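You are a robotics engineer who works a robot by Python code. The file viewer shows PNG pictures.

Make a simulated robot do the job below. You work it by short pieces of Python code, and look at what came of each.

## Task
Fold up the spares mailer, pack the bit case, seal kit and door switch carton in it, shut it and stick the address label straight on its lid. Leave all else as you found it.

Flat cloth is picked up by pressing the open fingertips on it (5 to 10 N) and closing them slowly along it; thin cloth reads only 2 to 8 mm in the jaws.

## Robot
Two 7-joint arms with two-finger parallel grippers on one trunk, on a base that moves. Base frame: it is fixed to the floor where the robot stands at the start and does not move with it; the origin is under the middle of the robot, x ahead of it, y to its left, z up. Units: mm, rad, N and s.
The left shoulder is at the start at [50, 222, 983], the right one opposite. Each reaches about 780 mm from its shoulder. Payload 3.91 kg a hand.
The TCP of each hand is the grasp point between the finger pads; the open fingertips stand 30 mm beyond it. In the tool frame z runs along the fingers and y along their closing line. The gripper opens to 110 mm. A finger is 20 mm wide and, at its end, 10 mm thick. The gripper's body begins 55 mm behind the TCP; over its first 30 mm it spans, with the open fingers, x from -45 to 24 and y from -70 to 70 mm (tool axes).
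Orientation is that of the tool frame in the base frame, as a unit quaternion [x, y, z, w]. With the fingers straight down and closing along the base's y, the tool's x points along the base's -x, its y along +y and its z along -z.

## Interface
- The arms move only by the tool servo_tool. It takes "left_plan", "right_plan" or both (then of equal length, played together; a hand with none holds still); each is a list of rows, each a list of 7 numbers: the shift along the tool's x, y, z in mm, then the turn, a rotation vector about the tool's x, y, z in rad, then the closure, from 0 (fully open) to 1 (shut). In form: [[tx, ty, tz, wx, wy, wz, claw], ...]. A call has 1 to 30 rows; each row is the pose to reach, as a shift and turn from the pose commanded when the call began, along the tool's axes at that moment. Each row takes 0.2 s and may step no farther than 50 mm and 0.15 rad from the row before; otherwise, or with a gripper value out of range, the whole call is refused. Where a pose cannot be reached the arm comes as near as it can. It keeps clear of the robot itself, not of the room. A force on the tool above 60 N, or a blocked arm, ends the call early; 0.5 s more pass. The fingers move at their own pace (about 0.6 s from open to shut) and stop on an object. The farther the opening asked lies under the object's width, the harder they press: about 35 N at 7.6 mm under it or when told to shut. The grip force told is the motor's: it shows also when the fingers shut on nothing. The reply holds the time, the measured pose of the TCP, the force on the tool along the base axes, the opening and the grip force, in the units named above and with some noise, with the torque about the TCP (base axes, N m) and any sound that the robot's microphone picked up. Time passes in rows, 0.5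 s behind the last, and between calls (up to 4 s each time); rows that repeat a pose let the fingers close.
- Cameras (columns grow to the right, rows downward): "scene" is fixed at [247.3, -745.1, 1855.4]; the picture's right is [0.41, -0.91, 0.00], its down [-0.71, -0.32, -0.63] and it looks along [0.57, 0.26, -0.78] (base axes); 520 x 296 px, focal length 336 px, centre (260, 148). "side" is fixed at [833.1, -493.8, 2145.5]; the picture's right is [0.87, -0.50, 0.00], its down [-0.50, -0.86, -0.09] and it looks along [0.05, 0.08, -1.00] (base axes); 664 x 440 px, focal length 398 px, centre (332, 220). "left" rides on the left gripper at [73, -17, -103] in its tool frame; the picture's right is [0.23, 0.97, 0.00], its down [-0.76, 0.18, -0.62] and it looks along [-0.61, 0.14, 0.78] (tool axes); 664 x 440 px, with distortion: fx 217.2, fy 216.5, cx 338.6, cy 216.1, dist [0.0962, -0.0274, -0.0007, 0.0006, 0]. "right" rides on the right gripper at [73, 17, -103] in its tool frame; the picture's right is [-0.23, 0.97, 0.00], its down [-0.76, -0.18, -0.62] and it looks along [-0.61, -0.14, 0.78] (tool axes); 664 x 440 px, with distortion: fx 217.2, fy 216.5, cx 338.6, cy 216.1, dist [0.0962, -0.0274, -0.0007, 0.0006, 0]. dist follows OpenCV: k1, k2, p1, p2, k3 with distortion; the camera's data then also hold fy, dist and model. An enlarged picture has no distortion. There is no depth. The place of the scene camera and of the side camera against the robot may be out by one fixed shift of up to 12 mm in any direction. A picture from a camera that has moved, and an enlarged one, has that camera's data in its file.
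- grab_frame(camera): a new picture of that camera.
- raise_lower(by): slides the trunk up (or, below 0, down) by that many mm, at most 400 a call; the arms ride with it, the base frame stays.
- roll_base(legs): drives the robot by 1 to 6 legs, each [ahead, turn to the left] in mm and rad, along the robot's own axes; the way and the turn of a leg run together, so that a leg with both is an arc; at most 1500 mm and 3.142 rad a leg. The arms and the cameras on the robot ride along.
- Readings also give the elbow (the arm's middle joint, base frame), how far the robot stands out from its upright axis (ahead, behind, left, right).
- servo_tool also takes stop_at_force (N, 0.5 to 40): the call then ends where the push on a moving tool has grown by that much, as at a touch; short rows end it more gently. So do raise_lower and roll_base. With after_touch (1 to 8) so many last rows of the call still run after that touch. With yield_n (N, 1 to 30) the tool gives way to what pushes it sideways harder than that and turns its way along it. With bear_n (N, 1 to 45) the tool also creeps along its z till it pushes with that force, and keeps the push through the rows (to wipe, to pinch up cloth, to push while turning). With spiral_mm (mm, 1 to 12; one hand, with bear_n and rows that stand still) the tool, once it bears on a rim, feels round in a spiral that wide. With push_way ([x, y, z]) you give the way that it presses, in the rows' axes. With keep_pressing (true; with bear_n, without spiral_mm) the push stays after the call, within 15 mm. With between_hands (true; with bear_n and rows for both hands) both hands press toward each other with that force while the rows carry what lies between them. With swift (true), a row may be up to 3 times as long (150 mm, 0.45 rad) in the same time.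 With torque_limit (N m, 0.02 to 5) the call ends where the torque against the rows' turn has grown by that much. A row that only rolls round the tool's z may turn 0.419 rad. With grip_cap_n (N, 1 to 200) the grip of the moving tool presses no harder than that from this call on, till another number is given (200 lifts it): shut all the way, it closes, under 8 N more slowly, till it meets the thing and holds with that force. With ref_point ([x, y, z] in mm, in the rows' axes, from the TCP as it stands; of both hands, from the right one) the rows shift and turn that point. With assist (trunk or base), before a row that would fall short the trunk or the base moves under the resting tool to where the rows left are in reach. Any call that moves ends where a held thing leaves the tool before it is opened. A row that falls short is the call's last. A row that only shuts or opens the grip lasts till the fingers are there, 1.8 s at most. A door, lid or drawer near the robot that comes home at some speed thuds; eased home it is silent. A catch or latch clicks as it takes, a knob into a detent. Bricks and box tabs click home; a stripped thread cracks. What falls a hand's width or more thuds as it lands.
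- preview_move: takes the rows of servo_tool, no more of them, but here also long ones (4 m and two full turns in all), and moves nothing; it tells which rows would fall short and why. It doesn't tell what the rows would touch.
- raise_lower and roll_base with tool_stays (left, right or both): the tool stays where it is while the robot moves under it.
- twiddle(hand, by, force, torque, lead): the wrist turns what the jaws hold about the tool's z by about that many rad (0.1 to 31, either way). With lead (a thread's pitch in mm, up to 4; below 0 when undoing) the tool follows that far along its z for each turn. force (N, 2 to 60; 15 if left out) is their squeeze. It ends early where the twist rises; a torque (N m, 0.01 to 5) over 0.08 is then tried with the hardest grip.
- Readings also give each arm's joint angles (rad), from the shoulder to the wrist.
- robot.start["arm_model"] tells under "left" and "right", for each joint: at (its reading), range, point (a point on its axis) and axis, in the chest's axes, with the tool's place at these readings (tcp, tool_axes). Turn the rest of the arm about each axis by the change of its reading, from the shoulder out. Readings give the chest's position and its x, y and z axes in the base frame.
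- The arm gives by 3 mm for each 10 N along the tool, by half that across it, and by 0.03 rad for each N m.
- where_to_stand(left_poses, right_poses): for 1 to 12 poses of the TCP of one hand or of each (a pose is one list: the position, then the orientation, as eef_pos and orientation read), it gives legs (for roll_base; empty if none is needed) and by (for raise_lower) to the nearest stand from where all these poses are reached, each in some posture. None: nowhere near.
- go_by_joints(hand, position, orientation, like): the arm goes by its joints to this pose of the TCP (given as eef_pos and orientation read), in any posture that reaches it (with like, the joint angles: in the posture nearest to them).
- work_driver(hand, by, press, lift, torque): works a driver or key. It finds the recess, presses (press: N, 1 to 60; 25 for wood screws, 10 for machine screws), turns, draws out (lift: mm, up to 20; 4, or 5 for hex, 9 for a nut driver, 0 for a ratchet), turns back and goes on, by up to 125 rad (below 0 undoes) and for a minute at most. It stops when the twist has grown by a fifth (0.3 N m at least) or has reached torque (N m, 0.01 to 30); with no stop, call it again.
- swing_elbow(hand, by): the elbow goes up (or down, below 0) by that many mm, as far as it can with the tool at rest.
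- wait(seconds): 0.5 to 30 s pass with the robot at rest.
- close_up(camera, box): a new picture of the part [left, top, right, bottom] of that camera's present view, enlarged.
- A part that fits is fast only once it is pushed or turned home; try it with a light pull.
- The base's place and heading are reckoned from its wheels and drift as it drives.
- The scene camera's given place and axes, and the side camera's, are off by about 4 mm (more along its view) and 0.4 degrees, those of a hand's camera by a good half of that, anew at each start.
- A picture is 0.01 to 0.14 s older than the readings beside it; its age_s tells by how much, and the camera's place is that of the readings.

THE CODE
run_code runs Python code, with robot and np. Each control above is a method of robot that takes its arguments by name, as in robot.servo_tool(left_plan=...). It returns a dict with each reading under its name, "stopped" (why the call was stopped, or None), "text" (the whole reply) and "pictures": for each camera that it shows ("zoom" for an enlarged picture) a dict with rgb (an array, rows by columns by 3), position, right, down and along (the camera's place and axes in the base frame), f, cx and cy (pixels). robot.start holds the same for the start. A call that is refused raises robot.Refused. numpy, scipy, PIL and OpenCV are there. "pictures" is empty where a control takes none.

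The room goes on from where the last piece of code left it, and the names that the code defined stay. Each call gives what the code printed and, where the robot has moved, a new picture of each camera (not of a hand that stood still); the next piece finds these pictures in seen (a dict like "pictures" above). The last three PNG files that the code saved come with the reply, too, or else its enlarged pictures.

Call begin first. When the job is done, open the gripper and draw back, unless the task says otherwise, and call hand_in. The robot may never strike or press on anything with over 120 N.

Request:
begin()

```text
The code runs in /workdir/runs/start0.
t: 0.0
left_eef_pos: [338.3, 44.4, 1110.2]
left_orientation: [0.0, 1.0, -0.001, -0.001]
left_contact_force: [-0.8, 0.9, -0.4]
left_wrist_torque: [-0.02, 0.0, -0.02]
left_width: 110.3
left_finger_force: 0.0
left_joint angles: [2.243, 0.302, -1.342, 1.452, -0.92, 2.011, -1.763]
left_elbow: [274.6, 289.6, 1170.0]
right_eef_pos: [372.1, -236.5, 1097.5]
right_orientation: [0.0, 1.0, 0.0, 0.0]
right_contact_force: [0.2, 0.1, -0.9]
right_wrist_torque: [0.03, -0.01, 0.01]
right_width: 109.9
right_finger_force: 0.1
right_joint angles: [-0.3, 2.505, 0.789, 1.566, -0.67, 1.77, -2.524]
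right_elbow: [140.6, -387.3, 1214.8]
trunk travel left (down, up): [-225.0, 257.0]
robot x, y, heading: [-0.5, -3.0, -0.002]
stands out: [419.0, 293.0, 358.0, 463.0]
chest position: [0.1, 0.5, 982.8]
chest axes: [[1.0, 0.0, 0.0], [0.0, 1.0, 0.0], [0.0, 0.0, 1.0]]
at 0 s; pictures: scene, right, left, side
```

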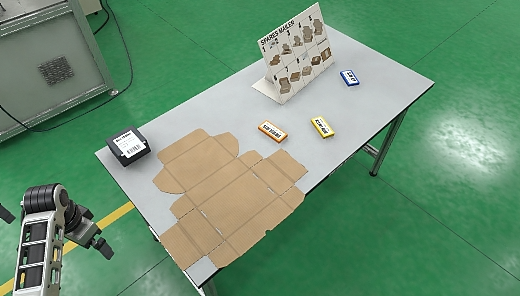

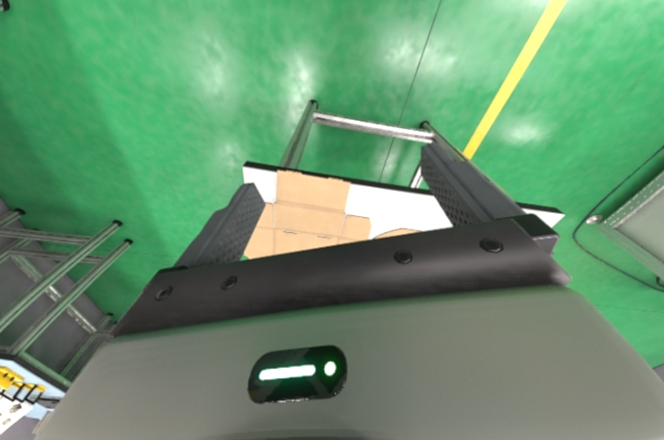

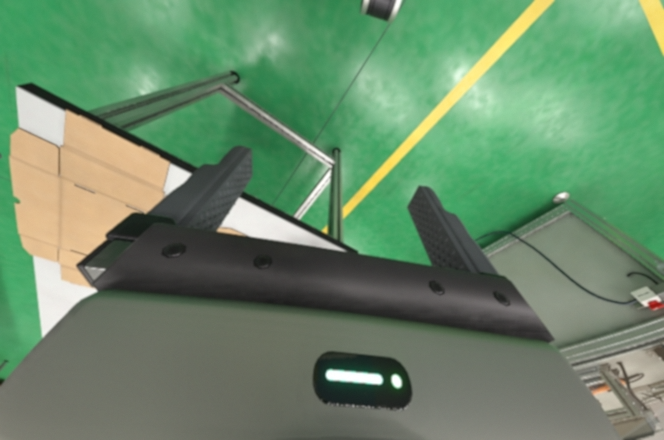

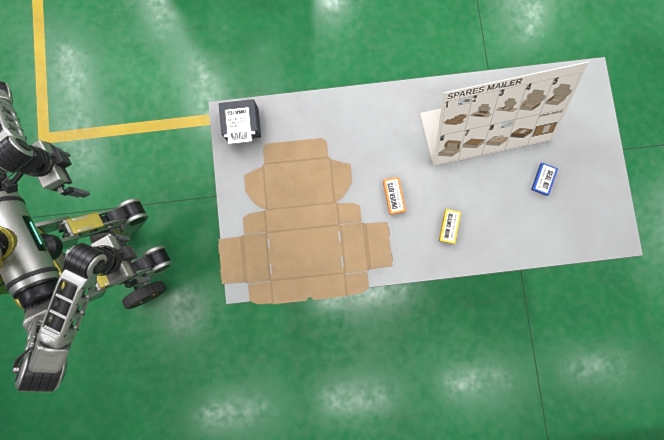

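```python
from PIL import Image
import cv2, json
def save(p,name):
    Image.fromarray(np.asarray(p['rgb']).astype(np.uint8)).save(name)
r=robot.close_up(camera='scene', box=[245,0,345,108]); save(r['pictures']['zoom'],'a.png'); print(r['text'])
r=robot.close_up(camera='side', box=[430,55,595,170]); save(r['pictures']['zoom'],'b.png'); print(r['text'])
r=robot.close_up(camera='side', box=[200,90,410,315]); save(r['pictures']['zoom'],'c.png'); print(r['text'])
print({k:(v if k!='rgb' else np.shape(v)) for k,v in r['pictures']['zoom'].items()})
print(robot.start.keys())
print(robot.start['arm_model'])
```

```text
2.74 times; it has an f, cx and cy of its own
3.83 times; it has an f, cx and cy of its own
1.96 times; it has an f, cx and cy of its own
{'position': array([ 833.1, -493.8, 2145.5]), 'right': array([ 0.8674, -0.4976,  0.    ]), 'down': array([-0.4953, -0.8636, -0.0945]), 'along': array([ 0.047 ,  0.0819, -0.9955]), 'f': 778.9, 'cx': 384.8, 'cy': 254.2, 'age_s': 0.047, 'rgb': (440, 664, 3)}
dict_keys(['stopped', 'text', 't', 'left_eef_pos', 'left_orientation', 'left_contact_force', 'left_wrist_torque', 'left_width', 'left_finger_force', 'left_joint angles', 'left_elbow', 'right_eef_pos', 'right_orientation', 'right_contact_force', 'right_wrist_torque', 'right_width', 'right_finger_force', 'right_joint angles', 'right_elbow', 'trunk travel left (down, up)', 'robot x, y, heading', 'stands out', 'chest position', 'chest axes', 'pictures', 'arm_model'])
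{'left': {'at': [2.24327, 0.30247, -1.34251, 1.45264, -0.91996, 2.00992, -1.76331], 'range': [[-1.15192, 2.96706], [-0.40143, 2.56563], [-2.56563, 2.56563], [0.03491, 2.51327], [-2.86234, 2.86234], [-2.00713, 2.00713], [-3.00197, 3.00197]], 'point': [[50.0, 157.8, 0.0], [50.0, 222.2, 0.0], [116.7, 248.8, 53.1], [274.0, 292.3, 184.1], [304.6, 218.5, 234.3], [338.5, 44.5, 317.6], [338.5, 44.5, 262.6]], 'axis': [[0.0, -1.0, 0.0], [-0.6229, 0.0, 0.7823], [-0.7468, -0.2978, -0.5946], [0.6595, -0.216, -0.72], [-0.1734, 0.8883, -0.4253], [0.9815, 0.1916, 0.0], [0.0, 0.0002, 1.0]], 'slides': [False, False, False, False, False, False, False], 'tcp': [338.5, 44.5, 127.6], 'tool_axes': [[-1.0, -0.0003, 0.0], [-0.0003, 1.0, -0.0002], [0.0, -0.0002, -1.0]]}, 'right': {'at': [-0.29932, 2.50507, 0.78854, 1.56626, -0.67108, 1.77064, -2.52392], 'range': [[-1.15192, 2.96706], [-0.40143, 2.56563], [-2.56563, 2.56563], [0.03491, 2.51327], [-2.86234, 2.86234], [-2.00713, 2.00713], [-3.00197, 3.00197]], 'point': [[50.0, -157.8, 0.0], [50.0, -222.2, 0.0], [71.2, -275.3, 68.6], [136.5, -387.7, 232.6], [214.8, -347.4, 266.2], [371.3, -236.2, 305.1], [371.3, -236.2, 250.1]], 'axis': [[0.0, -1.0, 0.0], [-0.9555, 0.0, 0.2949], [0.2371, -0.5945, 0.7684], [-0.5542, 0.5668, 0.6096], [0.799, 0.5677, 0.1985], [-0.5792, 0.8152, 0.0002], [-0.0001, 0.0001, -1.0]], 'slides': [False, False, False, False, False, False, False], 'tcp': [371.3, -236.2, 115.1], 'tool_axes': [[-1.0, -0.0001, 0.0001], [-0.0001, 1.0, 0.0001], [-0.0001, 0.0001, -1.0]]}}
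at 0 s; pictures: a.png, b.png, c.png
```

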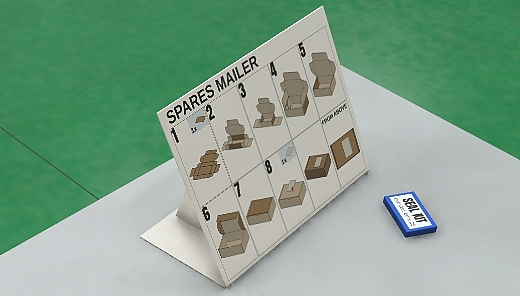

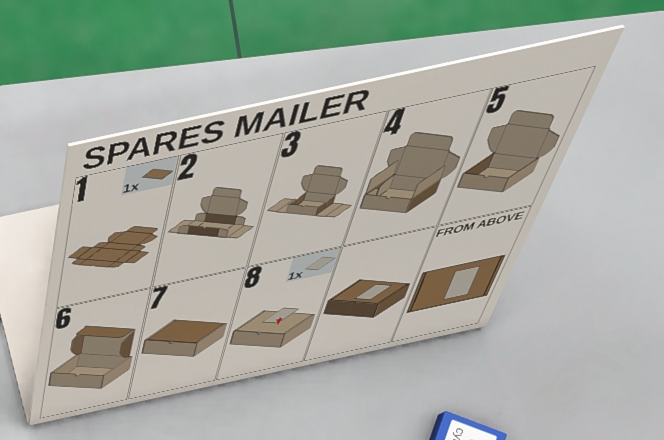

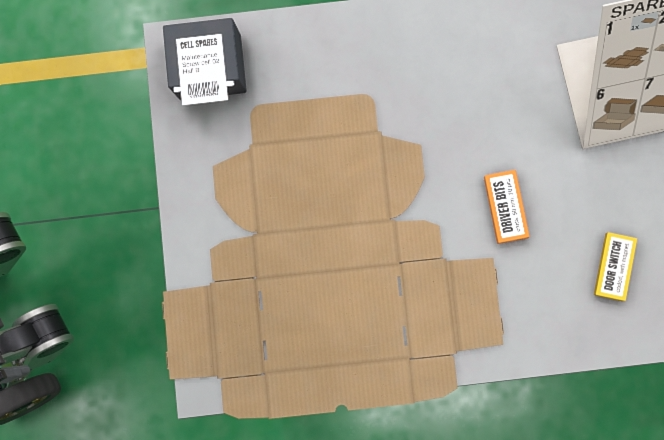

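```python
r=robot.close_up(camera='side', box=[435,85,520,160]); save(r['pictures']['zoom'],'a.png'); print(r['text'])
r=robot.close_up(camera='side', box=[495,70,585,145]); save(r['pictures']['zoom'],'b.png'); print(r['text'])
r=robot.close_up(camera='side', box=[210,195,405,310]); save(r['pictures']['zoom'],'c.png'); print(r['text'])
```

```text
5.87 times; it has an f, cx and cy of its own
5.87 times; it has an f, cx and cy of its own
3.40 times; it has an f, cx and cy of its own
at 0 s; pictures: a.png, b.png, c.png
```

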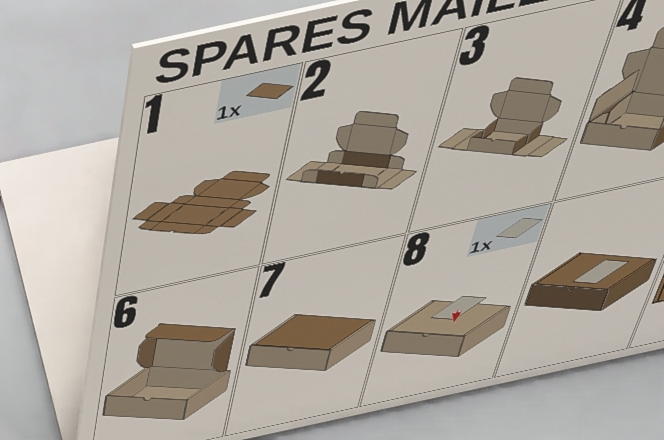

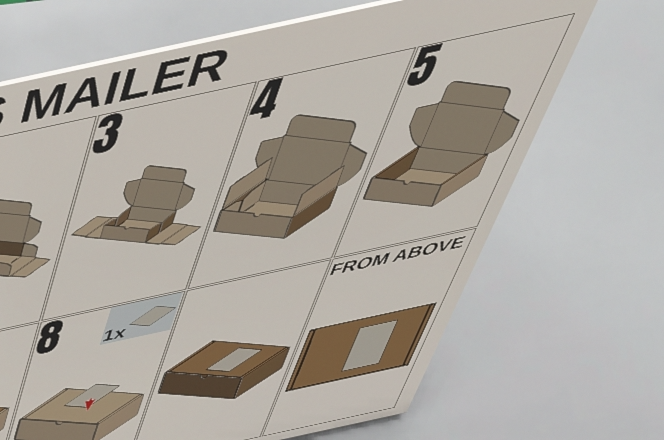

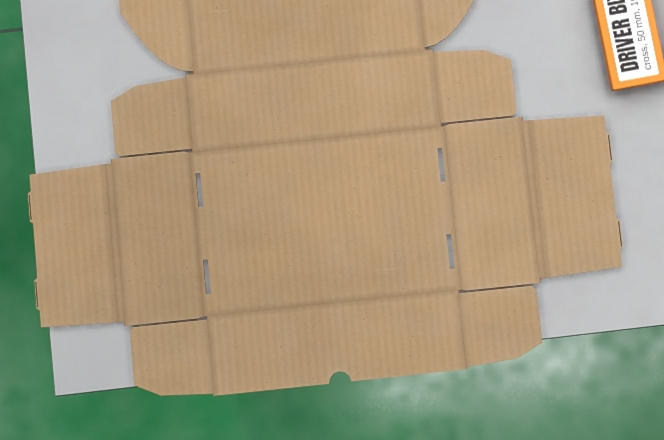

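```python
P={}
def zoom(cam,box,name=None):
    r=robot.close_up(camera=cam, box=box); p=r['pictures']['zoom']
    if name: save(p,name+'.png'); P[name]=p
    return p
zoom('scene',[145,150,320,290],'a')
zoom('scene',[90,110,260,205],'b')
zoom('side',[205,90,365,215],'c')
for k in 'abc': print({kk:(v if kk!='rgb' else np.shape(v)) for kk,v in P[k].items()})
print({kk:(v if kk!='rgb' else np.shape(v)) for kk,v in robot.start['pictures']['left'].items()})
```

```text
{'position': array([ 247.3, -745.1, 1855.4]), 'right': array([ 0.4106, -0.9118,  0.    ]), 'down': array([-0.709 , -0.3193, -0.6288]), 'along': array([ 0.5733,  0.2581, -0.7776]), 'f': 710.4, 'cx': 318.1, 'cy': -4.2, 'age_s': 0.025, 'rgb': (296, 520, 3)}
{'position': array([ 247.3, -745.1, 1855.4]), 'right': array([ 0.4106, -0.9118,  0.    ]), 'down': array([-0.709 , -0.3193, -0.6288]), 'along': array([ 0.5733,  0.2581, -0.7776]), 'f': 1027.7, 'cx': 520.0, 'cy': 118.9, 'age_s': 0.025, 'rgb': (296, 520, 3)}
{'position': array([ 833.1, -493.8, 2145.5]), 'right': array([ 0.8674, -0.4976,  0.    ]), 'down': array([-0.4953, -0.8636, -0.0945]), 'along': array([ 0.047 ,  0.0819, -0.9955]), 'f': 1402.0, 'cx': 497.4, 'cy': 457.6, 'age_s': 0.047, 'rgb': (440, 664, 3)}
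{'position': array([ 266.8,   27.8, 1213.8]), 'right': array([-2.274e-01,  9.738e-01, -4.000e-04]), 'down': array([0.7611, 0.178 , 0.6237]), 'along': array([ 0.6074,  0.1416, -0.7817]), 'f': 217.2, 'cx': 338.6, 'cy': 216.1, 'fy': 216.5, 'dist': array([ 0.0962, -0.0274, -0.0007,  0.0006,  0.    ]), 'model': 'radial', 'age_s': 0.045, 'rgb': (440, 664, 3)}
at 0 s; pictures: a.png, b.png, c.png
```

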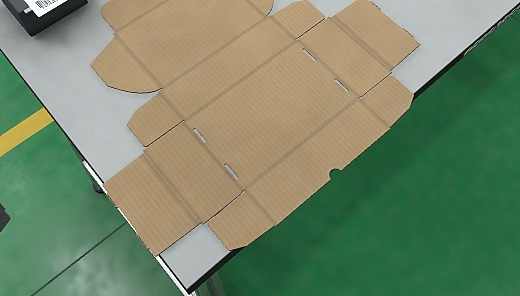

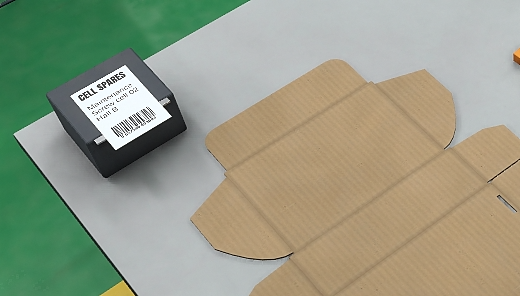

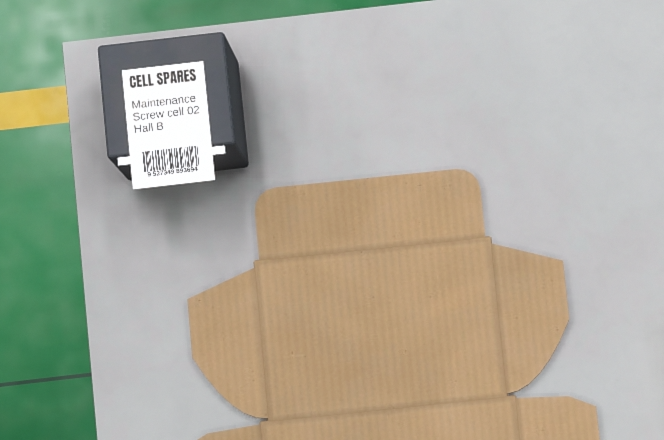

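```python
np.set_printoptions(precision=1,suppress=True,linewidth=160)
def ray(p,u,v):
    if 'dist' in p and p.get('dist') is not None:
        K=np.array([[p['f'],0,p['cx']],[0,p['fy'],p['cy']],[0,0,1]])
        xy=cv2.undistortPointsIter(np.array([[[u,v]]],float),K,np.array(p['dist'],float),None,None,(3,100,1e-9))[0,0]
        x,y=xy
    else:
        x=(u-p['cx'])/p['f']; y=(v-p['cy'])/p['f']
    d=np.array(p['along'])+x*np.array(p['right'])+y*np.array(p['down'])
    return np.array(p['position'],float), d/np.linalg.norm(d)
def onz(p,u,v,z):
    o,d=ray(p,u,v); return o+d*(z-o[2])/d[2]
def tri(*obs):
    A=np.zeros((3,3));b=np.zeros(3)
    rs=[ray(*o) for o in obs]
    for o,d in rs:
        M=np.eye(3)-np.outer(d,d);A+=M;b+=M@o
    x=np.linalg.solve(A,b)
    return x,[round(float(np.linalg.norm(np.cross(x-o,d))),1) for o,d in rs]
def proj(p,X):
    X=np.atleast_2d(np.array(X,float))-np.array(p['position'])
    c=np.stack([X@np.array(p['right']),X@np.array(p['down']),X@np.array(p['along'])],1)
    x=c[:,0]/c[:,2];y=c[:,1]/c[:,2]
    if 'dist' in p and p.get('dist') is not None:
        k1,k2,p1,p2,k3=p['dist'];r2=x*x+y*y;s=1+k1*r2+k2*r2*r2+k3*r2**3
        xd=x*s+2*p1*x*y+p2*(r2+2*x*x);yd=y*s+p1*(r2+2*y*y)+2*p2*x*y
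        return np.stack([p['f']*xd+p['cx'],p['fy']*yd+p['cy']],1)
    return np.stack([p['f']*x+p['cx'],p['f']*y+p['cy']],1)
Pa,Pb,Pc=P['a'],P['b'],P['c']
Pd=zoom('side',[210,195,405,310])
print('table corner',tri((Pb,14,133),(Pc,63,43)))
print('table corner2',tri((Pa,188,290),(Pd,55,395)))
print('slots',tri((Pa,200,135),(Pd,199,190)),tri((Pa,231,172),(Pd,207,276)),tri((Pa,309,55),(Pd,441,164)),tri((Pa,342,86),(Pd,450,251)))
print('notch',tri((Pa,335,173),(Pd,340,378)))
print('lid',tri((Pb,192,219),(Pc,188,299)),tri((Pb,425,69),(Pc,563,260)))
print('label',tri((Pb,71,96),(Pc,122,70)),tri((Pb,127,68),(Pc,204,61)),tri((Pb,171,116),(Pc,215,180)),tri((Pb,114,150),(Pc,132,189)))
S=robot.start['pictures']
print(tri((S['scene'],435,83),(S['side'],642,255)))
```

```text
table corner (array([728.1, 186. , 811. ]), [2.1, 2.1])
table corner2 (array([ 453.8, -450.7,  809. ]), [0.9, 0.9])
slots (array([ 671.4, -345.8,  814.1]), [2.1, 2.1]) (array([ 636.8, -422.2,  810.7]), [2.7, 2.7]) (array([ 890., -441.,  809.]), [2.7, 2.7]) (array([ 855.2, -519.4,  808.7]), [2.6, 2.6])
notch (array([ 701.6, -572.4,  812.7]), [2.4, 2.4])
lid (array([ 712.7, -100.5,  810. ]), [0.9, 0.9]) (array([1046.2, -246.2,  809.1]), [2.5, 2.5])
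label (array([769.5,  98.6, 883. ]), [1.3, 1.3]) (array([840. ,  71. , 875.8]), [0.9, 0.9]) (array([793.6, -35.7, 884.3]), [2.3, 2.3]) (array([723.2,  -5.1, 883.8]), [2.2, 2.2])
(array([ 1741.6, -1000.2,   797.9]), [5.2, 5.2])
at 0 s; pictures: 011_zoom.png
```

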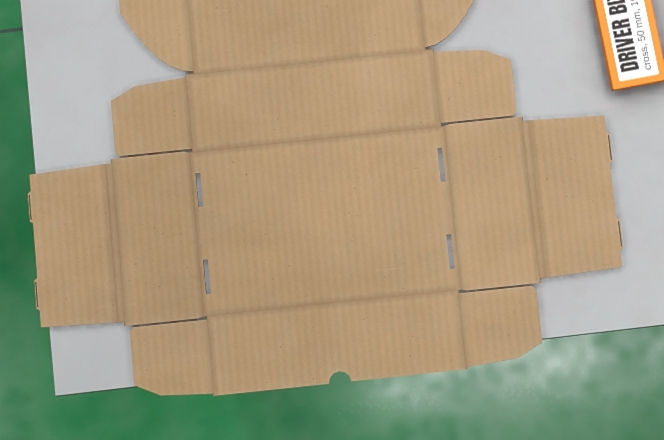

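```python
def rectify(p,origin,ang,z,xr,yr,s):
    ex=np.array([np.cos(ang),np.sin(ang),0]);ey=np.array([-np.sin(ang),np.cos(ang),0])
    xs=np.arange(xr[0],xr[1],1/s);ys=np.arange(yr[1],yr[0],-1/s)
    XX,YY=np.meshgrid(xs,ys)
    W=np.array([origin[0],origin[1],z])+XX[...,None]*ex+YY[...,None]*ey
    uv=proj(p,W.reshape(-1,3)).reshape(XX.shape+(2,)).astype(np.float32)
    return cv2.remap(np.asarray(p['rgb']).astype(np.uint8),uv[...,0],uv[...,1],cv2.INTER_CUBIC)
def grid(im,xr,yr,s,step=50):
    im=im.copy()
    for x in range(int(np.ceil(xr[0]/step))*step,int(xr[1]),step):
        u=int((x-xr[0])*s); cv2.line(im,(u,0),(u,8),(255,0,0),1); cv2.putText(im,str(x),(u+2,18),0,0.4,(255,0,0),1)
        for y in range(int(np.ceil(yr[0]/step))*step,int(yr[1]),step):
            v=int((yr[1]-y)*s); cv2.drawMarker(im,(u,v),(0,0,255),0,5,1)
    for y in range(int(np.ceil(yr[0]/step))*step,int(yr[1]),step):
        v=int((yr[1]-y)*s); cv2.line(im,(0,v),(8,v),(255,0,0),1); cv2.putText(im,str(y),(10,v+4),0,0.4,(255,0,0),1)
    return im
sl=[onz(Pd,*uv,811) for uv in [(199,190),(207,276),(441,164),(450,251)]]
print(np.array(sl)); C0=np.mean(sl,0); d=(sl[2]+sl[3]-sl[0]-sl[1]); A0=np.arctan2(d[1],d[0]); print(C0,np.degrees(A0))
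tiles=[zoom('side',[x,y,x+110,y+73]) for y in (130,190,245) for x in (210,295)]
xr=(-320,320);yr=(-180,400);s=2
out=None
for t in tiles:
    im=rectify(t,C0,A0,811,xr,yr,s)
    out=im if out is None else np.where((im.sum(2)>0)[...,None]&(cv2.erode((im.sum(2)>0).astype(np.uint8),np.ones((9,9)))>0)[...,None],im,out)
Image.fromarray(grid(out,xr,yr,s)).save('a.png')
```

```text
[[ 672.  -347.3  811. ]
 [ 638.1 -424.6  811. ]
 [ 891.1 -443.5  811. ]
 [ 856.2 -521.7  811. ]]
[ 764.3 -434.3  811. ] -23.85298114628179
at 0 s; pictures: a.png
```

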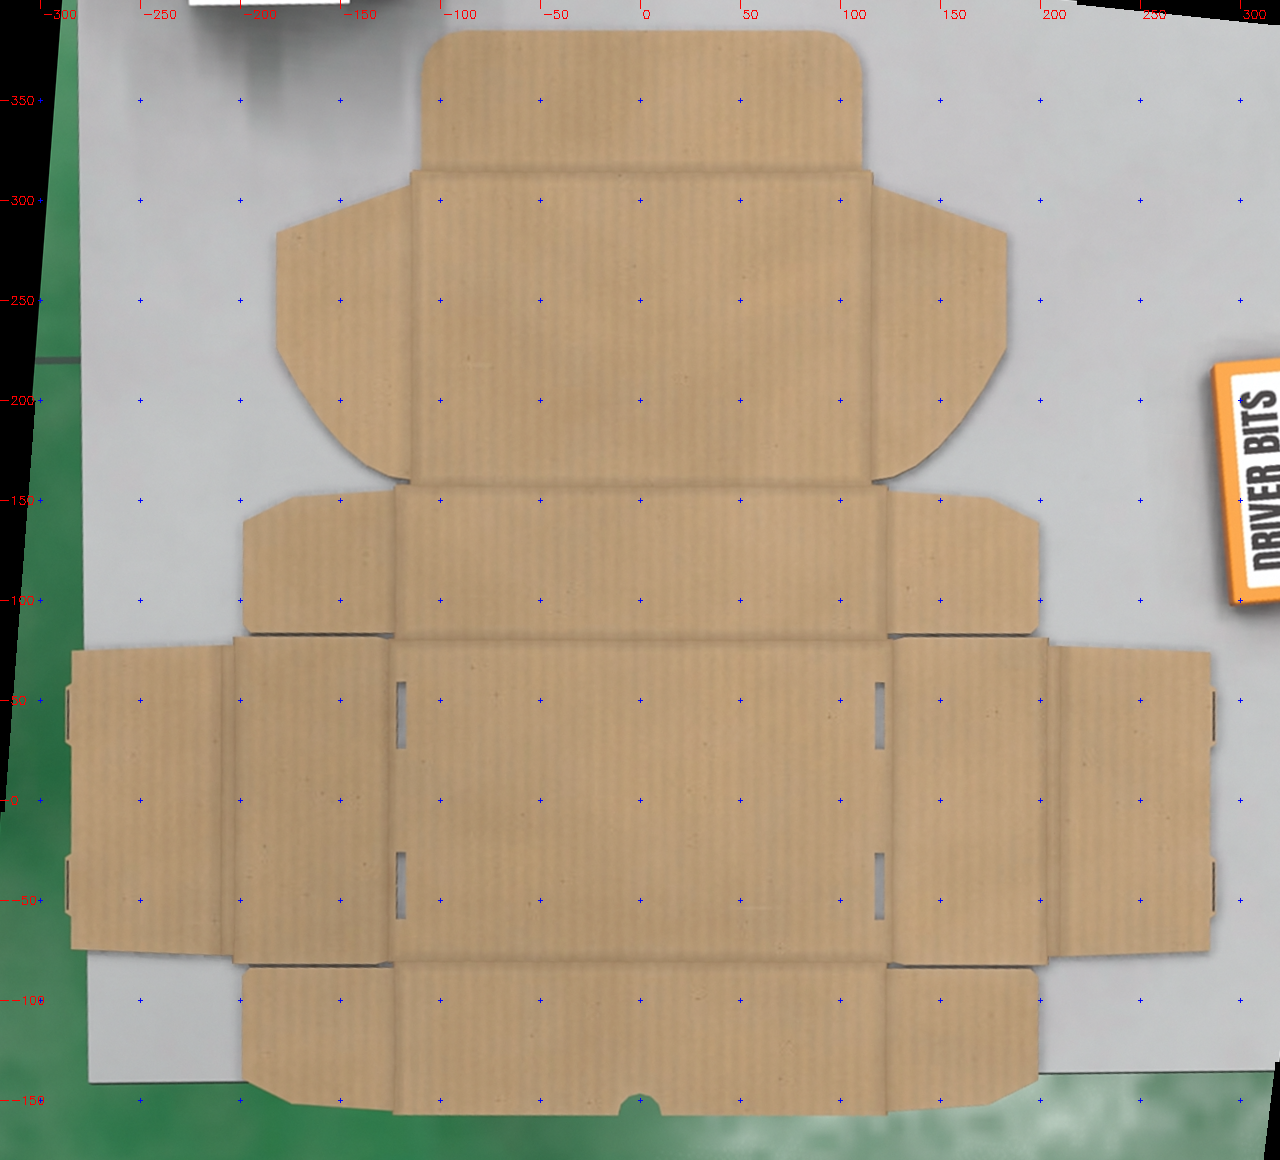

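```python
EX=np.array([np.cos(A0),np.sin(A0),0]);EY=np.array([-np.sin(A0),np.cos(A0),0])
def tob(X): X=np.array(X,float)-C0; return np.array([X@EX,X@EY,X[2]+C0[2]])
for uv in [(118,223),(128,242),(20,213),(313,103),(427,125),(594,219),(3,5)]:
    w=onz(S['right'],*uv,0); print(uv,w,tob(w))
for uv in [(236,75),(336,152),(562,198)]:
    w=onz(S['left'],*uv,0); print(uv,w,tob(w))
for uv in [(373,175)]:
    w=onz(S['scene'],*uv,0); print(uv,w,tob(w))
for uv in [(0,439),(100,439),(332,439),(663,439)]:
    w=onz(S['side'],*uv,0); print('side',uv,w,tob(w))
zoom('side',[0,70,230,400],'a')
zoom('scene',[0,160,240,296],'b')
zoom('right',[0,150,220,440],'c')
```

```text
(118, 223) [  943.2 -1907.4     0. ] [  759.4 -1275.      0. ]
(128, 242) [ 1111.5 -1987.7     0. ] [  945.7 -1280.4     0. ]
(20, 213) [  734.2 -2429.1     0. ] [  779.2 -1836.6     0. ]
(313, 103) [ 505.7 -396.8    0. ] [-251.7  -70.4    0. ]
(427, 125) [741.6 146.5   0. ] [-255.6  522.     0. ]
(594, 219) [1636.9 1205.8    0. ] [ 134.9 1852.9    0. ]
(3, 5) [  -99.5 -1473.      0. ] [ -370.  -1299.3     0. ]
(236, 75) [ 512.6 -396.3    0. ] [-245.6  -67.     0. ]
(336, 152) [753.3 125.6   0. ] [-236.5  507.6    0. ]
(562, 198) [ 747.9 1585.3    0. ] [-831.7 1840.5    0. ]
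(373, 175) [1713.5 -911.4   -0. ] [1061.   -52.5   -0. ]
side (0, 439) [-1109.4  -449.1     0. ] [-1707.7  -771.3     0. ]
side (100, 439) [-663.3 -705.     0. ] [-1196.2  -824.9     0. ]
side (332, 439) [  371.6 -1298.7     0. ] [  -9.7 -949.4    0. ]
side (663, 439) [ 1848.  -2145.7     0. ] [ 1683.2 -1127.      0. ]
at 0 s; pictures: a.png, b.png, c.png
```

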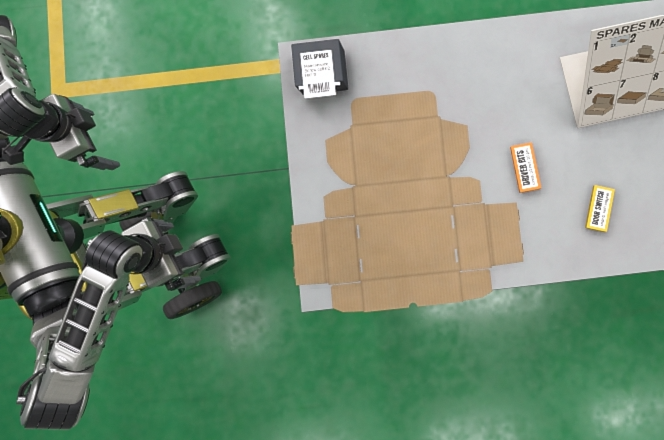

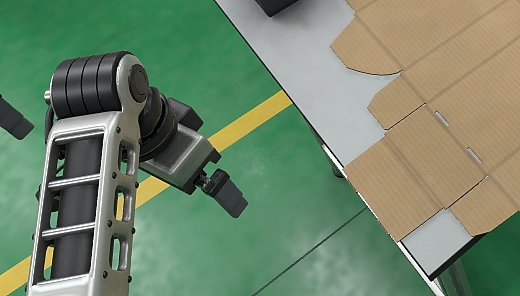

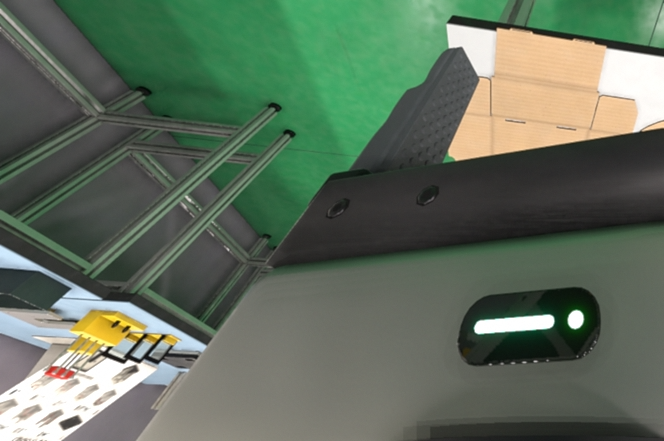

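```python
from scipy.spatial.transform import Rotation as Rot, Slerp
ST={'r':robot.start}
CL={'left':0.0,'right':0.0}
CMD={}
def meas(h,r=None):
    r=r or ST['r']; return np.array(r[h+'_eef_pos'],float), Rot.from_quat(r[h+'_orientation']).as_matrix()
def sync(hs=('left','right')):
    for h in hs: CMD[h]=meas(h)
sync()
def upd(r):
    ST['r']=r; return r
def show(r=None,j=False):
    r=r or ST['r']
    for h in ('left','right'):
        p,R=meas(h,r)
        print(h,'pos',p,'F',np.array(r[h+'_contact_force']),'w',r[h+'_width'],'gf',r[h+'_finger_force'], ('q',r[h+'_joint angles']) if j else '')
    print('t',r['t'],'stopped',r['stopped'],'base',r['robot x, y, heading'],'chest z',r['chest position'][2])
def interp(a,b,n):
    (p0,R0,c0),(p1,R1,c1)=a,b
    rv=Rot.from_matrix(R0.T@R1).as_rotvec()
    return [(p0+(p1-p0)*k/n, R0@Rot.from_rotvec(rv*k/n).as_matrix(), c1) for k in range(1,n+1)]
def rows_for(h,poses):
    p0,R0=CMD[h]
    return [[*map(float,R0.T@(p-p0)),*map(float,Rot.from_matrix(R0.T@R).as_rotvec()),float(c)] for p,R,c in poses]
def plan(wps,step=30,astep=0.12):
    hs=list(wps); n=len(wps[hs[0]]); out={h:[] for h in hs}
    cur={h:(*CMD[h],CL[h]) for h in hs}
    for i in range(n):
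        tg={};k=1
        for h in hs:
            w=wps[h][i]; p=cur[h][0] if w[0] is None else np.array(w[0],float); R=cur[h][1] if (len(w)<2 or w[1] is None) else w[1]; c=cur[h][2] if (len(w)<3 or w[2] is None) else w[2]
            tg[h]=(p,R,c)
            k=max(k,int(np.ceil(np.linalg.norm(p-cur[h][0])/step-1e-6)),int(np.ceil(Rot.from_matrix(cur[h][1].T@R).magnitude()/astep-1e-6)))
        for h in hs: out[h]+=interp(cur[h],tg[h],k); cur[h]=tg[h]
    return out
def move(left=None,right=None,step=30,astep=0.12,quiet=False,**kw):
    wps={h:w for h,w in (('left',left),('right',right)) if w is not None}
    pl=plan(wps,step,astep); hs=list(pl); n=len(pl[hs[0]]); i=0
    while i<n:
        j=min(n,i+30)
        while j>i+1 and max(Rot.from_matrix(CMD[h][1].T@q[1]).magnitude() for h in hs for q in pl[h][i:j])>2.8: j-=1
        r=upd(robot.servo_tool(**{h+'_plan':rows_for(h,pl[h][i:j]) for h in hs},**kw))
        bad=False
        for h in hs:
            CL[h]=pl[h][j-1][2]; CMD[h]=pl[h][j-1][:2]
            p,R=meas(h); e=np.linalg.norm(p-CMD[h][0]); ea=Rot.from_matrix(R.T@CMD[h][1]).magnitude()
            if r['stopped'] or e>8 or ea>0.06 or 'bear_n' in kw or 'yield_n' in kw:
                if not quiet: print('!',h,'off by',round(e,1),round(ea,3),'stopped',r['stopped'])
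                CMD[h]=(p,R); bad=True
        tx=[l for l in r['text'].split('\n') if l.split(':')[0] not in r]
        if tx: print('  >>',' | '.join(tx))
        if bad: return r
        i=j
    return r
def Rz_(zdir,xdir):
    z=np.array(zdir,float);z/=np.linalg.norm(z);x=np.array(xdir,float);x=x-z*(x@z);x/=np.linalg.norm(x)
    return np.stack([x,np.cross(z,x),z],1)
p,R=CMD['right']
Rn=Rot.from_rotvec([-1.0,0,0]).as_matrix()@R
pl=plan({'right':[(p+[-30,-150,0],Rn)]})
print(robot.preview_move(right_plan=rows_for('right',pl['right']))['text'])
r=move(right=[(p+[-30,-150,0],Rn)]); print(r['text'])
```

```text
every row is in reach
t: 2.2
left_eef_pos: [338.4, 44.3, 1110.2]
left_orientation: [0.0, 1.0, -0.001, -0.001]
left_contact_force: [-0.1, -0.2, 0.7]
left_wrist_torque: [0.0, 0.0, 0.01]
left_width: 110.3
left_finger_force: 0.1
left_joint angles: [2.243, 0.302, -1.342, 1.454, -0.92, 2.009, -1.763]
left_elbow: [274.6, 289.6, 1170.0]
right_eef_pos: [341.0, -386.8, 1097.9]
right_orientation: [-0.001, 0.877, -0.48, 0.001]
right_contact_force: [-1.1, 0.2, -0.8]
right_wrist_torque: [0.04, -0.01, 0.0]
right_width: 109.9
right_finger_force: 0.0
right_joint angles: [-0.15, 2.508, 0.534, 1.943, -1.468, 2.016, -2.646]
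right_elbow: [105.2, -390.1, 1225.5]
right joints allow a turn about the tool's z of: [5.585, -0.349]
trunk travel left (down, up): [-225.0, 257.0]
robot x, y, heading: [-0.5, -3.0, -0.002]
stands out: [387.0, 293.0, 358.0, 463.0]
chest position: [0.1, 0.4, 983.0]
chest axes: [[1.0, 0.0, 0.0], [0.0, 1.0, 0.0001], [0.0, -0.0001, 1.0]]
at 2 s; pictures: scene, right, side
```

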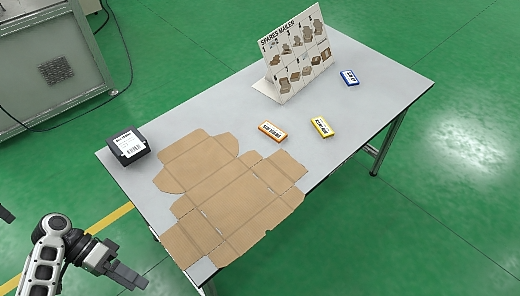

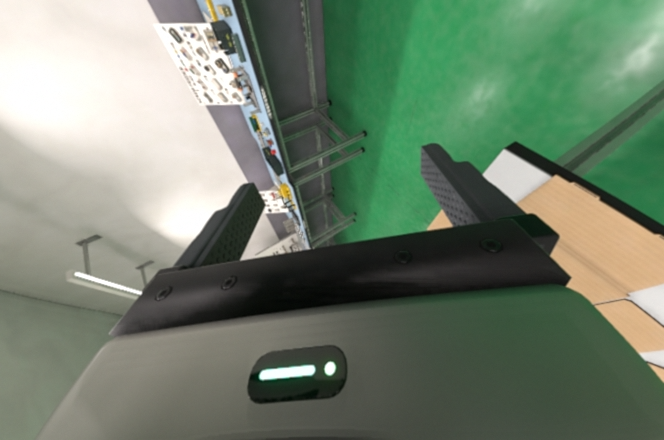

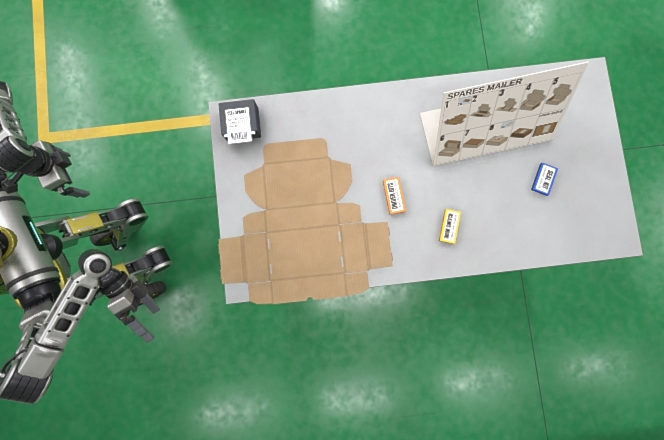

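```python
RD=np.diag([-1.,1,-1])
r=move(right=[([330,-200,1100],RD)])
print(r['stands out'])
# route in box frame
def b2w(u,v): return (C0+EX*u+EY*v)[:2]
pts=[b2w(-800,-690),b2w(0,-690)]
x,y,th=r['robot x, y, heading']; legs=[]
for q in pts:
    d=q-np.array([x,y]); a=np.arctan2(d[1],d[0]); legs+= [[0,float(a-th)],[float(np.linalg.norm(d)),0]]; x,y=q; th=a
print(legs)
r=upd(robot.roll_base(legs=legs[:3])); print(r['text']); sync()
```

```text
[384.0, 293.0, 358.0, 463.0]
[[0, -1.8900635388473328], [778.6664367244151, 0], [0, 1.4757504814285842], [799.9999999999999, 0]]
t: 16.9
left_eef_pos: [60.9, -810.3, 1111.4]
left_orientation: [0.217, 0.976, 0.0, 0.0]
left_contact_force: [0.0, 0.5, -0.2]
left_wrist_torque: [0.0, 0.03, -0.01]
left_width: 110.3
left_finger_force: 0.1
left_joint angles: [2.243, 0.302, -1.342, 1.454, -0.922, 2.009, -1.763]
left_elbow: [107.1, -559.2, 1167.1]
right_eef_pos: [-50.8, -1028.3, 1100.2]
right_orientation: [0.216, 0.976, 0.0, 0.001]
right_contact_force: [0.5, -0.4, -0.8]
right_wrist_torque: [-0.02, 0.0, 0.01]
right_width: 109.9
right_finger_force: 0.0
right_joint angles: [-0.246, 2.499, 0.88, 1.705, -0.607, 1.758, -2.365]
right_elbow: [-316.5, -1109.6, 1219.9]
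trunk travel left (down, up): [-225.0, 257.0]
robot x, y, heading: [-265.8, -704.6, -0.436]
stands out: [384.0, 293.0, 358.0, 462.0]
chest position: [-264.8, -706.9, 982.3]
chest axes: [[0.9054, -0.4245, 0.0], [0.4245, 0.9054, 0.0001], [0.0, -0.0001, 1.0]]
at 17 s; pictures: scene, right, left, side
```

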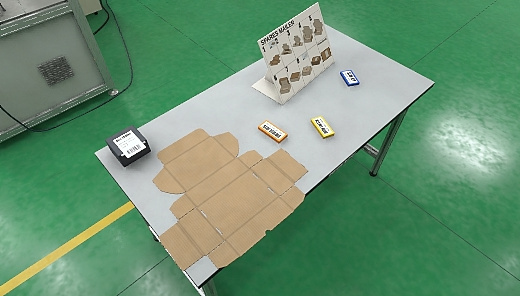

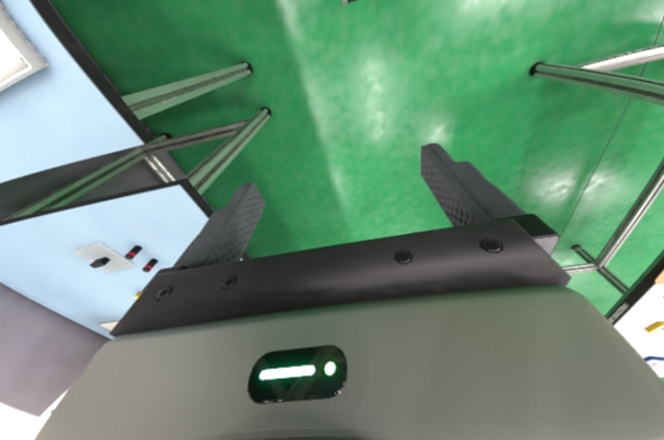

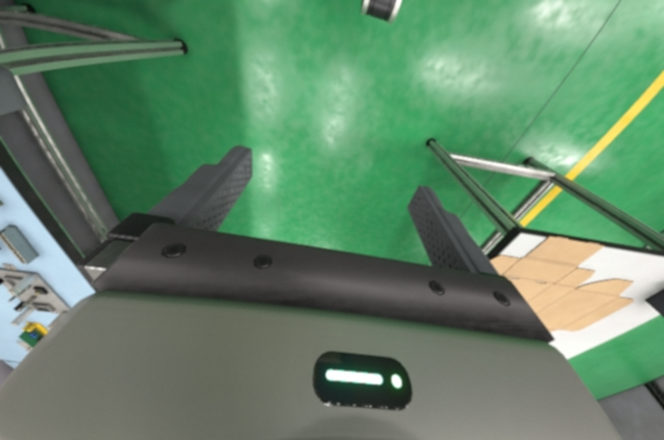

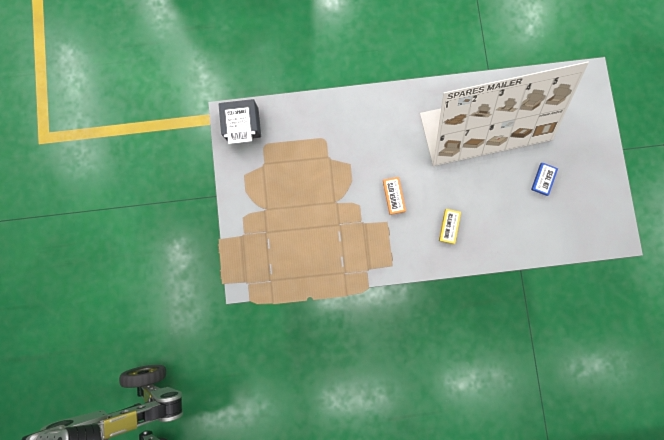

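```python
x,y,th=ST['r']['robot x, y, heading']; print(tob([x,y,0]))
q=b2w(0,-660); d=q-np.array([x,y]); a=np.arctan2(d[1],d[0])
legs=[[0,float(a-th)],[float(np.linalg.norm(d)),0],[0,float(A0+np.pi/2-a)]]
r=upd(robot.roll_base(legs=legs)); print(r['text']); sync()
x,y,th=ST['r']['robot x, y, heading']; print(tob([x,y,0]),np.degrees(th-A0))
```

```text
[-832.8 -663.8    0. ]
t: 25.5
left_eef_pos: [579.9, -698.3, 1110.0]
left_orientation: [-0.548, 0.836, 0.0, 0.0]
left_contact_force: [-0.6, 0.2, -0.2]
left_wrist_torque: [0.0, 0.02, 0.0]
left_width: 110.3
left_finger_force: 0.2
left_joint angles: [2.241, 0.304, -1.34, 1.456, -0.922, 2.009, -1.761]
left_elbow: [325.0, -656.1, 1167.4]
right_eef_pos: [799.3, -804.0, 1099.8]
right_orientation: [-0.55, 0.835, 0.0, 0.001]
right_contact_force: [-0.2, -0.3, 0.2]
right_wrist_torque: [0.01, 0.0, 0.01]
right_width: 109.9
right_finger_force: 0.0
right_joint angles: [-0.246, 2.501, 0.88, 1.705, -0.606, 1.756, -2.363]
right_elbow: [889.5, -1071.5, 1219.3]
trunk travel left (down, up): [-225.0, 257.0]
robot x, y, heading: [482.8, -1027.0, 1.16]
stands out: [384.0, 293.0, 359.0, 462.0]
chest position: [484.2, -1027.4, 983.5]
chest axes: [[0.3992, 0.9169, 0.0], [-0.9169, 0.3992, 0.0002], [0.0001, -0.0001, 1.0]]
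[ -17.8 -655.9    0. ] 90.31608538145727
at 25 s; pictures: scene, right, left, side
```

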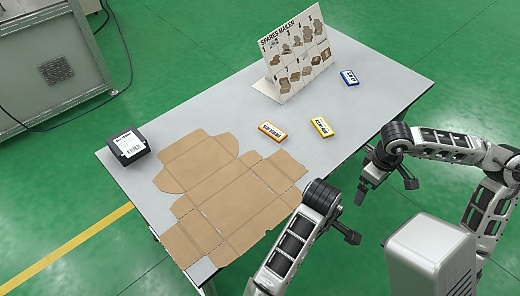

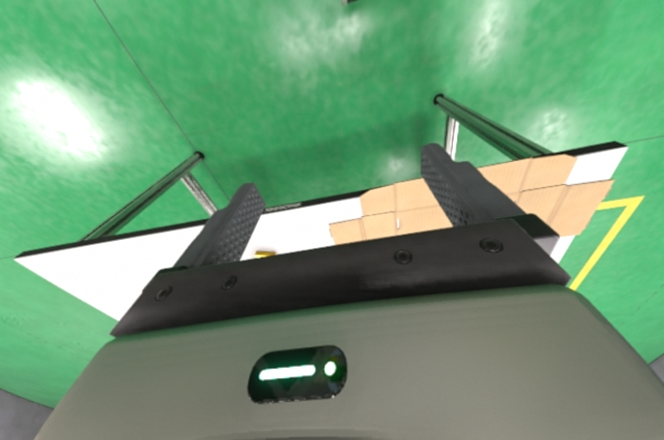

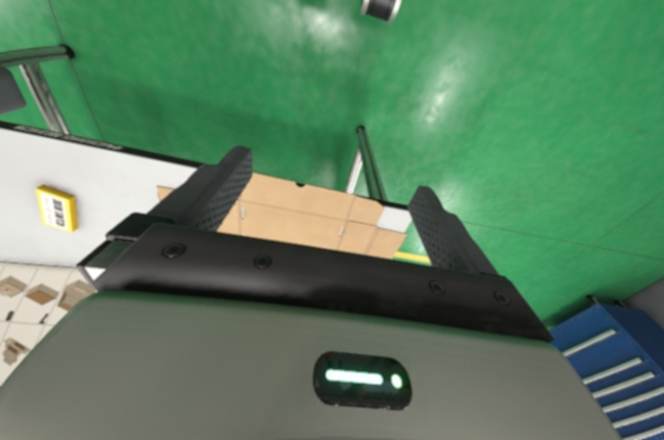

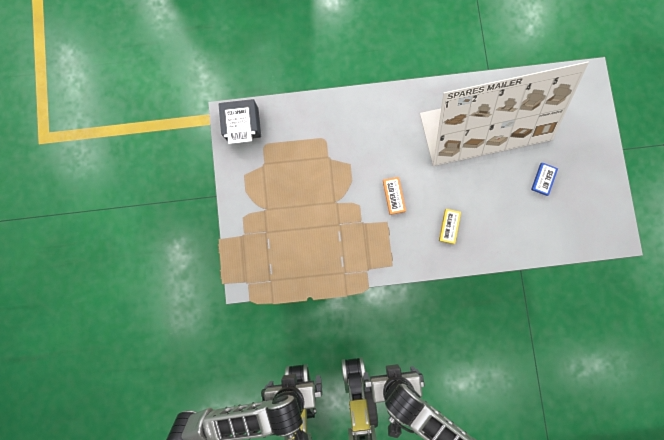

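```python
from scipy.optimize import least_squares
AM=robot.start['arm_model']
def rotm(a,t):
    K=np.array([[0,-a[2],a[1]],[a[2],0,-a[0]],[-a[1],a[0],0]]); return np.eye(3)+np.sin(t)*K+(1-np.cos(t))*K@K
AMn={h:dict(at=np.array(AM[h]['at']),pt=np.array(AM[h]['point']),ax=np.array(AM[h]['axis'])/np.linalg.norm(AM[h]['axis'],axis=1)[:,None],tcp=np.array(AM[h]['tcp']),R=np.array(AM[h]['tool_axes']).T,rg=np.array(AM[h]['range'])) for h in AM}
def fk(h,q,full=False):
    m=AMn[h];R=np.eye(3);t=np.zeros(3);pts=[];axs=[]
    for i in range(7):
        pts.append(R@m['pt'][i]+t); axs.append(R@m['ax'][i])
        Ri=rotm(m['ax'][i],q[i]-m['at'][i]); t=R@(m['pt'][i]-Ri@m['pt'][i])+t; R=R@Ri
    if full: return R@m['tcp']+t,R@m['R'],np.array(pts),np.array(axs)
    return R@m['tcp']+t,R@m['R']
def chest(r=None):
    r=r or ST['r']; return np.array(r['chest position']),np.array(r['chest axes']).T
for h in ('left','right'):
    c,Rc=chest(); p,R=fk(h,ST['r'][h+'_joint angles']); print(Rc@p+c,meas(h)[0]); 
    c,Rc=chest(); p,R=fk(h,ST['r'][h+'_joint angles']); print(Rc.T@p+c)
    p,R,pts,axs=fk(h,np.zeros(7),True); print(pts,axs,p,R,sep='\n')
print(robot.raise_lower.__doc__)
zoom('scene',[300,100,440,260],'a')
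```

```text
[ 578.4 -699.3 1110.7] [ 579.9 -698.3 1110. ]
[  660.2 -1319.9  1110.7]
[[  50.   157.8    0. ]
 [  50.   222.2    0. ]
 [  50.   222.2  -89.3]
 [  69.9  222.2 -297.6]
 [  49.9  222.2 -389.8]
 [  49.9  222.3 -585.7]
 [  49.9  222.3 -640.7]]
[[ 0. -1.  0.]
 [ 1.  0. -0.]
 [ 0.  0.  1.]
 [-0. -1. -0.]
 [ 0.  0.  1.]
 [ 0. -1.  0.]
 [ 0. -0.  1.]]
[  49.9  222.3 -775.7]
[[-1. -0. -0.]
 [-0.  1.  0.]
 [ 0.  0. -1.]]
[ 798.3 -804.3 1100.2] [ 799.3 -804.  1099.8]
[  433.5 -1409.3  1100.3]
[[  50.  -157.8    0. ]
 [  50.  -222.2    0. ]
 [  50.  -222.2  -89.3]
 [  70.  -222.2 -297.6]
 [  50.  -222.1 -389.7]
 [  50.  -222.1 -585.6]
 [  49.9 -222.1 -640.6]]
[[ 0. -1.  0.]
 [-1.  0.  0.]
 [-0.  0. -1.]
 [ 0. -1. -0.]
 [-0.  0. -1.]
 [-0. -1. -0.]
 [-0.  0. -1.]]
[  50.  -222.1 -775.6]
[[-1. -0. -0.]
 [-0.  1.  0.]
 [ 0.  0. -1.]]
None
at 25 s; pictures: a.png
```

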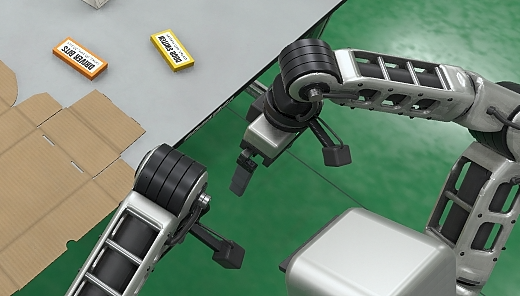

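```python
sd=S['side']
x,y,th=ST['r']['robot x, y, heading']
for z in (300,400,500,600,700):
    a=onz(sd,170,257,z); b=onz(sd,352,358,z)-[x,y,0]; b=rotm([0,0,1],-th)@b
    a2=onz(sd,146,208,z); b2=onz(sd,297,366,z)-[x,y,0]; b2=rotm([0,0,1],-th)@b2
    print(z,a,b,a2,b2)
r=upd(robot.raise_lower(by=150)); print(r['text']); sync()
r=upd(robot.roll_base(legs=[[170,0]])); print(r['text']); sync()
x,y,th=ST['r']['robot x, y, heading']; print(tob([x,y,0]),np.degrees(th-A0))
```

```text
300 [ 186.6 -118.8  300. ] [ 171.9 -148.5  300. ] [195.1 138.9 300. ] [164.3 101.4 300. ]
400 [ 221.6 -139.1  400. ] [ 196.7 -146.3  400. ] [229.7 104.6 400. ] [189.5  90.  400. ]
500 [ 256.7 -159.4  500. ] [ 221.4 -144.2  500. ] [264.3  70.3 500. ] [214.7  78.7 500. ]
600 [ 291.7 -179.8  600. ] [ 246.2 -142.   600. ] [298.9  36.  600. ] [239.8  67.3 600. ]
700 [ 326.7 -200.1  700. ] [ 270.9 -139.8  700. ] [333.4   1.7 700. ] [265.   55.9 700. ]
t: 27.9
left_eef_pos: [579.0, -697.9, 1260.9]
left_orientation: [-0.548, 0.836, 0.0, 0.0]
left_contact_force: [-0.1, 0.3, -0.7]
left_wrist_torque: [0.03, 0.01, -0.01]
left_width: 110.3
left_finger_force: 0.0
left_joint angles: [2.238, 0.302, -1.335, 1.456, -0.923, 2.012, -1.759]
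left_elbow: [325.3, -657.6, 1317.3]
right_eef_pos: [799.1, -804.6, 1249.7]
right_orientation: [-0.55, 0.835, 0.001, 0.001]
right_contact_force: [-0.1, 0.7, 0.1]
right_wrist_torque: [0.0, 0.03, -0.01]
right_width: 109.9
right_finger_force: 0.1
right_joint angles: [-0.246, 2.499, 0.881, 1.703, -0.606, 1.758, -2.363]
right_elbow: [886.6, -1070.1, 1370.6]
trunk travel left (down, up): [-375.0, 107.0]
robot x, y, heading: [482.8, -1027.0, 1.16]
stands out: [383.0, 293.0, 359.0, 462.0]
chest position: [485.1, -1026.1, 1132.7]
chest axes: [[0.399, 0.9169, -0.0001], [-0.9169, 0.399, 0.0], [0.0001, 0.0, 1.0]]
t: 29.7
left_eef_pos: [643.9, -545.4, 1259.9]
left_orientation: [-0.548, 0.836, 0.0, 0.0]
left_contact_force: [0.6, 0.8, 0.2]
left_wrist_torque: [0.02, -0.02, 0.03]
left_width: 110.3
left_finger_force: 0.0
left_joint angles: [2.238, 0.302, -1.335, 1.454, -0.923, 2.014, -1.759]
left_elbow: [388.4, -507.2, 1314.7]
right_eef_pos: [863.4, -651.3, 1250.3]
right_orientation: [-0.55, 0.835, 0.0, 0.001]
right_contact_force: [0.4, 0.4, -0.1]
right_wrist_torque: [-0.02, 0.0, 0.0]
right_width: 109.9
right_finger_force: 0.0
right_joint angles: [-0.246, 2.501, 0.881, 1.703, -0.606, 1.759, -2.363]
right_elbow: [953.3, -919.3, 1368.9]
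trunk travel left (down, up): [-375.0, 108.0]
robot x, y, heading: [549.6, -874.2, 1.162]
stands out: [384.0, 293.0, 358.0, 462.0]
chest position: [548.9, -874.7, 1133.4]
chest axes: [[0.3987, 0.9171, -0.0002], [-0.9171, 0.3987, 0.0], [0.0001, 0.0002, 1.0]]
[ -18.5 -489.2    0. ] 90.43067694048344
at 30 s; pictures: scene, right, left, side
```

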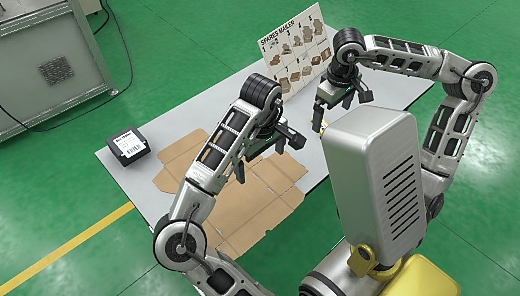

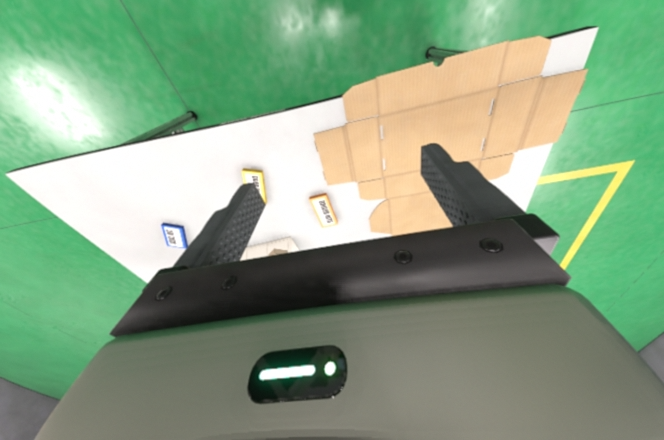

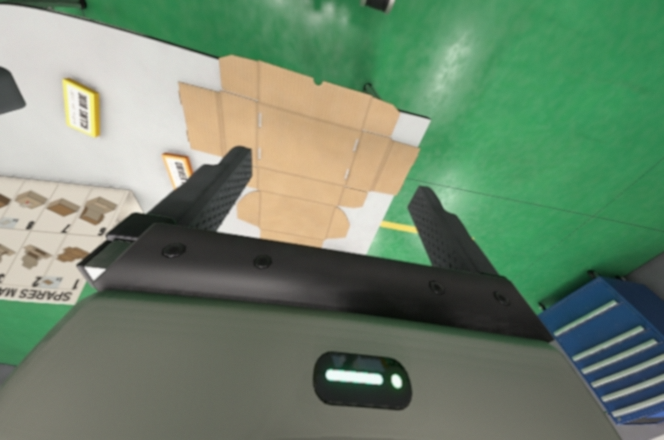

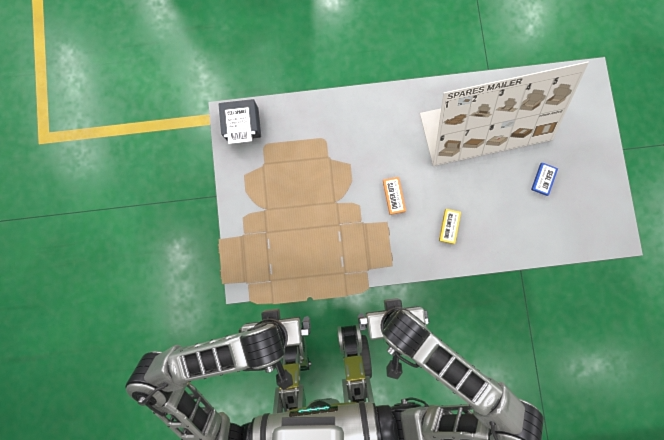

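```python
zoom('left',[170,40,440,220],'a'); zoom('right',[305,20,605,220],'b')
for k in 'ab': print({kk:(v if kk!='rgb' else np.shape(v)) for kk,v in P[k].items()})
xr=(-320,320);yr=(-180,180);s=1.5
Image.fromarray(np.vstack([grid(rectify(P[k],C0,A0,811,xr,yr,s),xr,yr,s) for k in 'ab'])).save('c.png')
```

```text
{'position': array([ 631.1, -620.2, 1363.8]), 'right': array([-1. ,  0.2, -0. ]), 'down': array([0.1, 0.8, 0.6]), 'along': array([ 0.1,  0.6, -0.8]), 'f': 552.3, 'cx': 410.9, 'cy': 429.0, 'age_s': 0.025, 'rgb': (441, 664, 3)}
{'position': array([ 818.2, -712. , 1351.7]), 'right': array([-0.8,  0.6, -0. ]), 'down': array([0.5, 0.6, 0.6]), 'along': array([ 0.4,  0.5, -0.8]), 'f': 504.1, 'cx': 84.7, 'cy': 431.3, 'age_s': 0.053, 'rgb': (441, 664, 3)}
at 30 s; pictures: a.png, b.png, c.png
```

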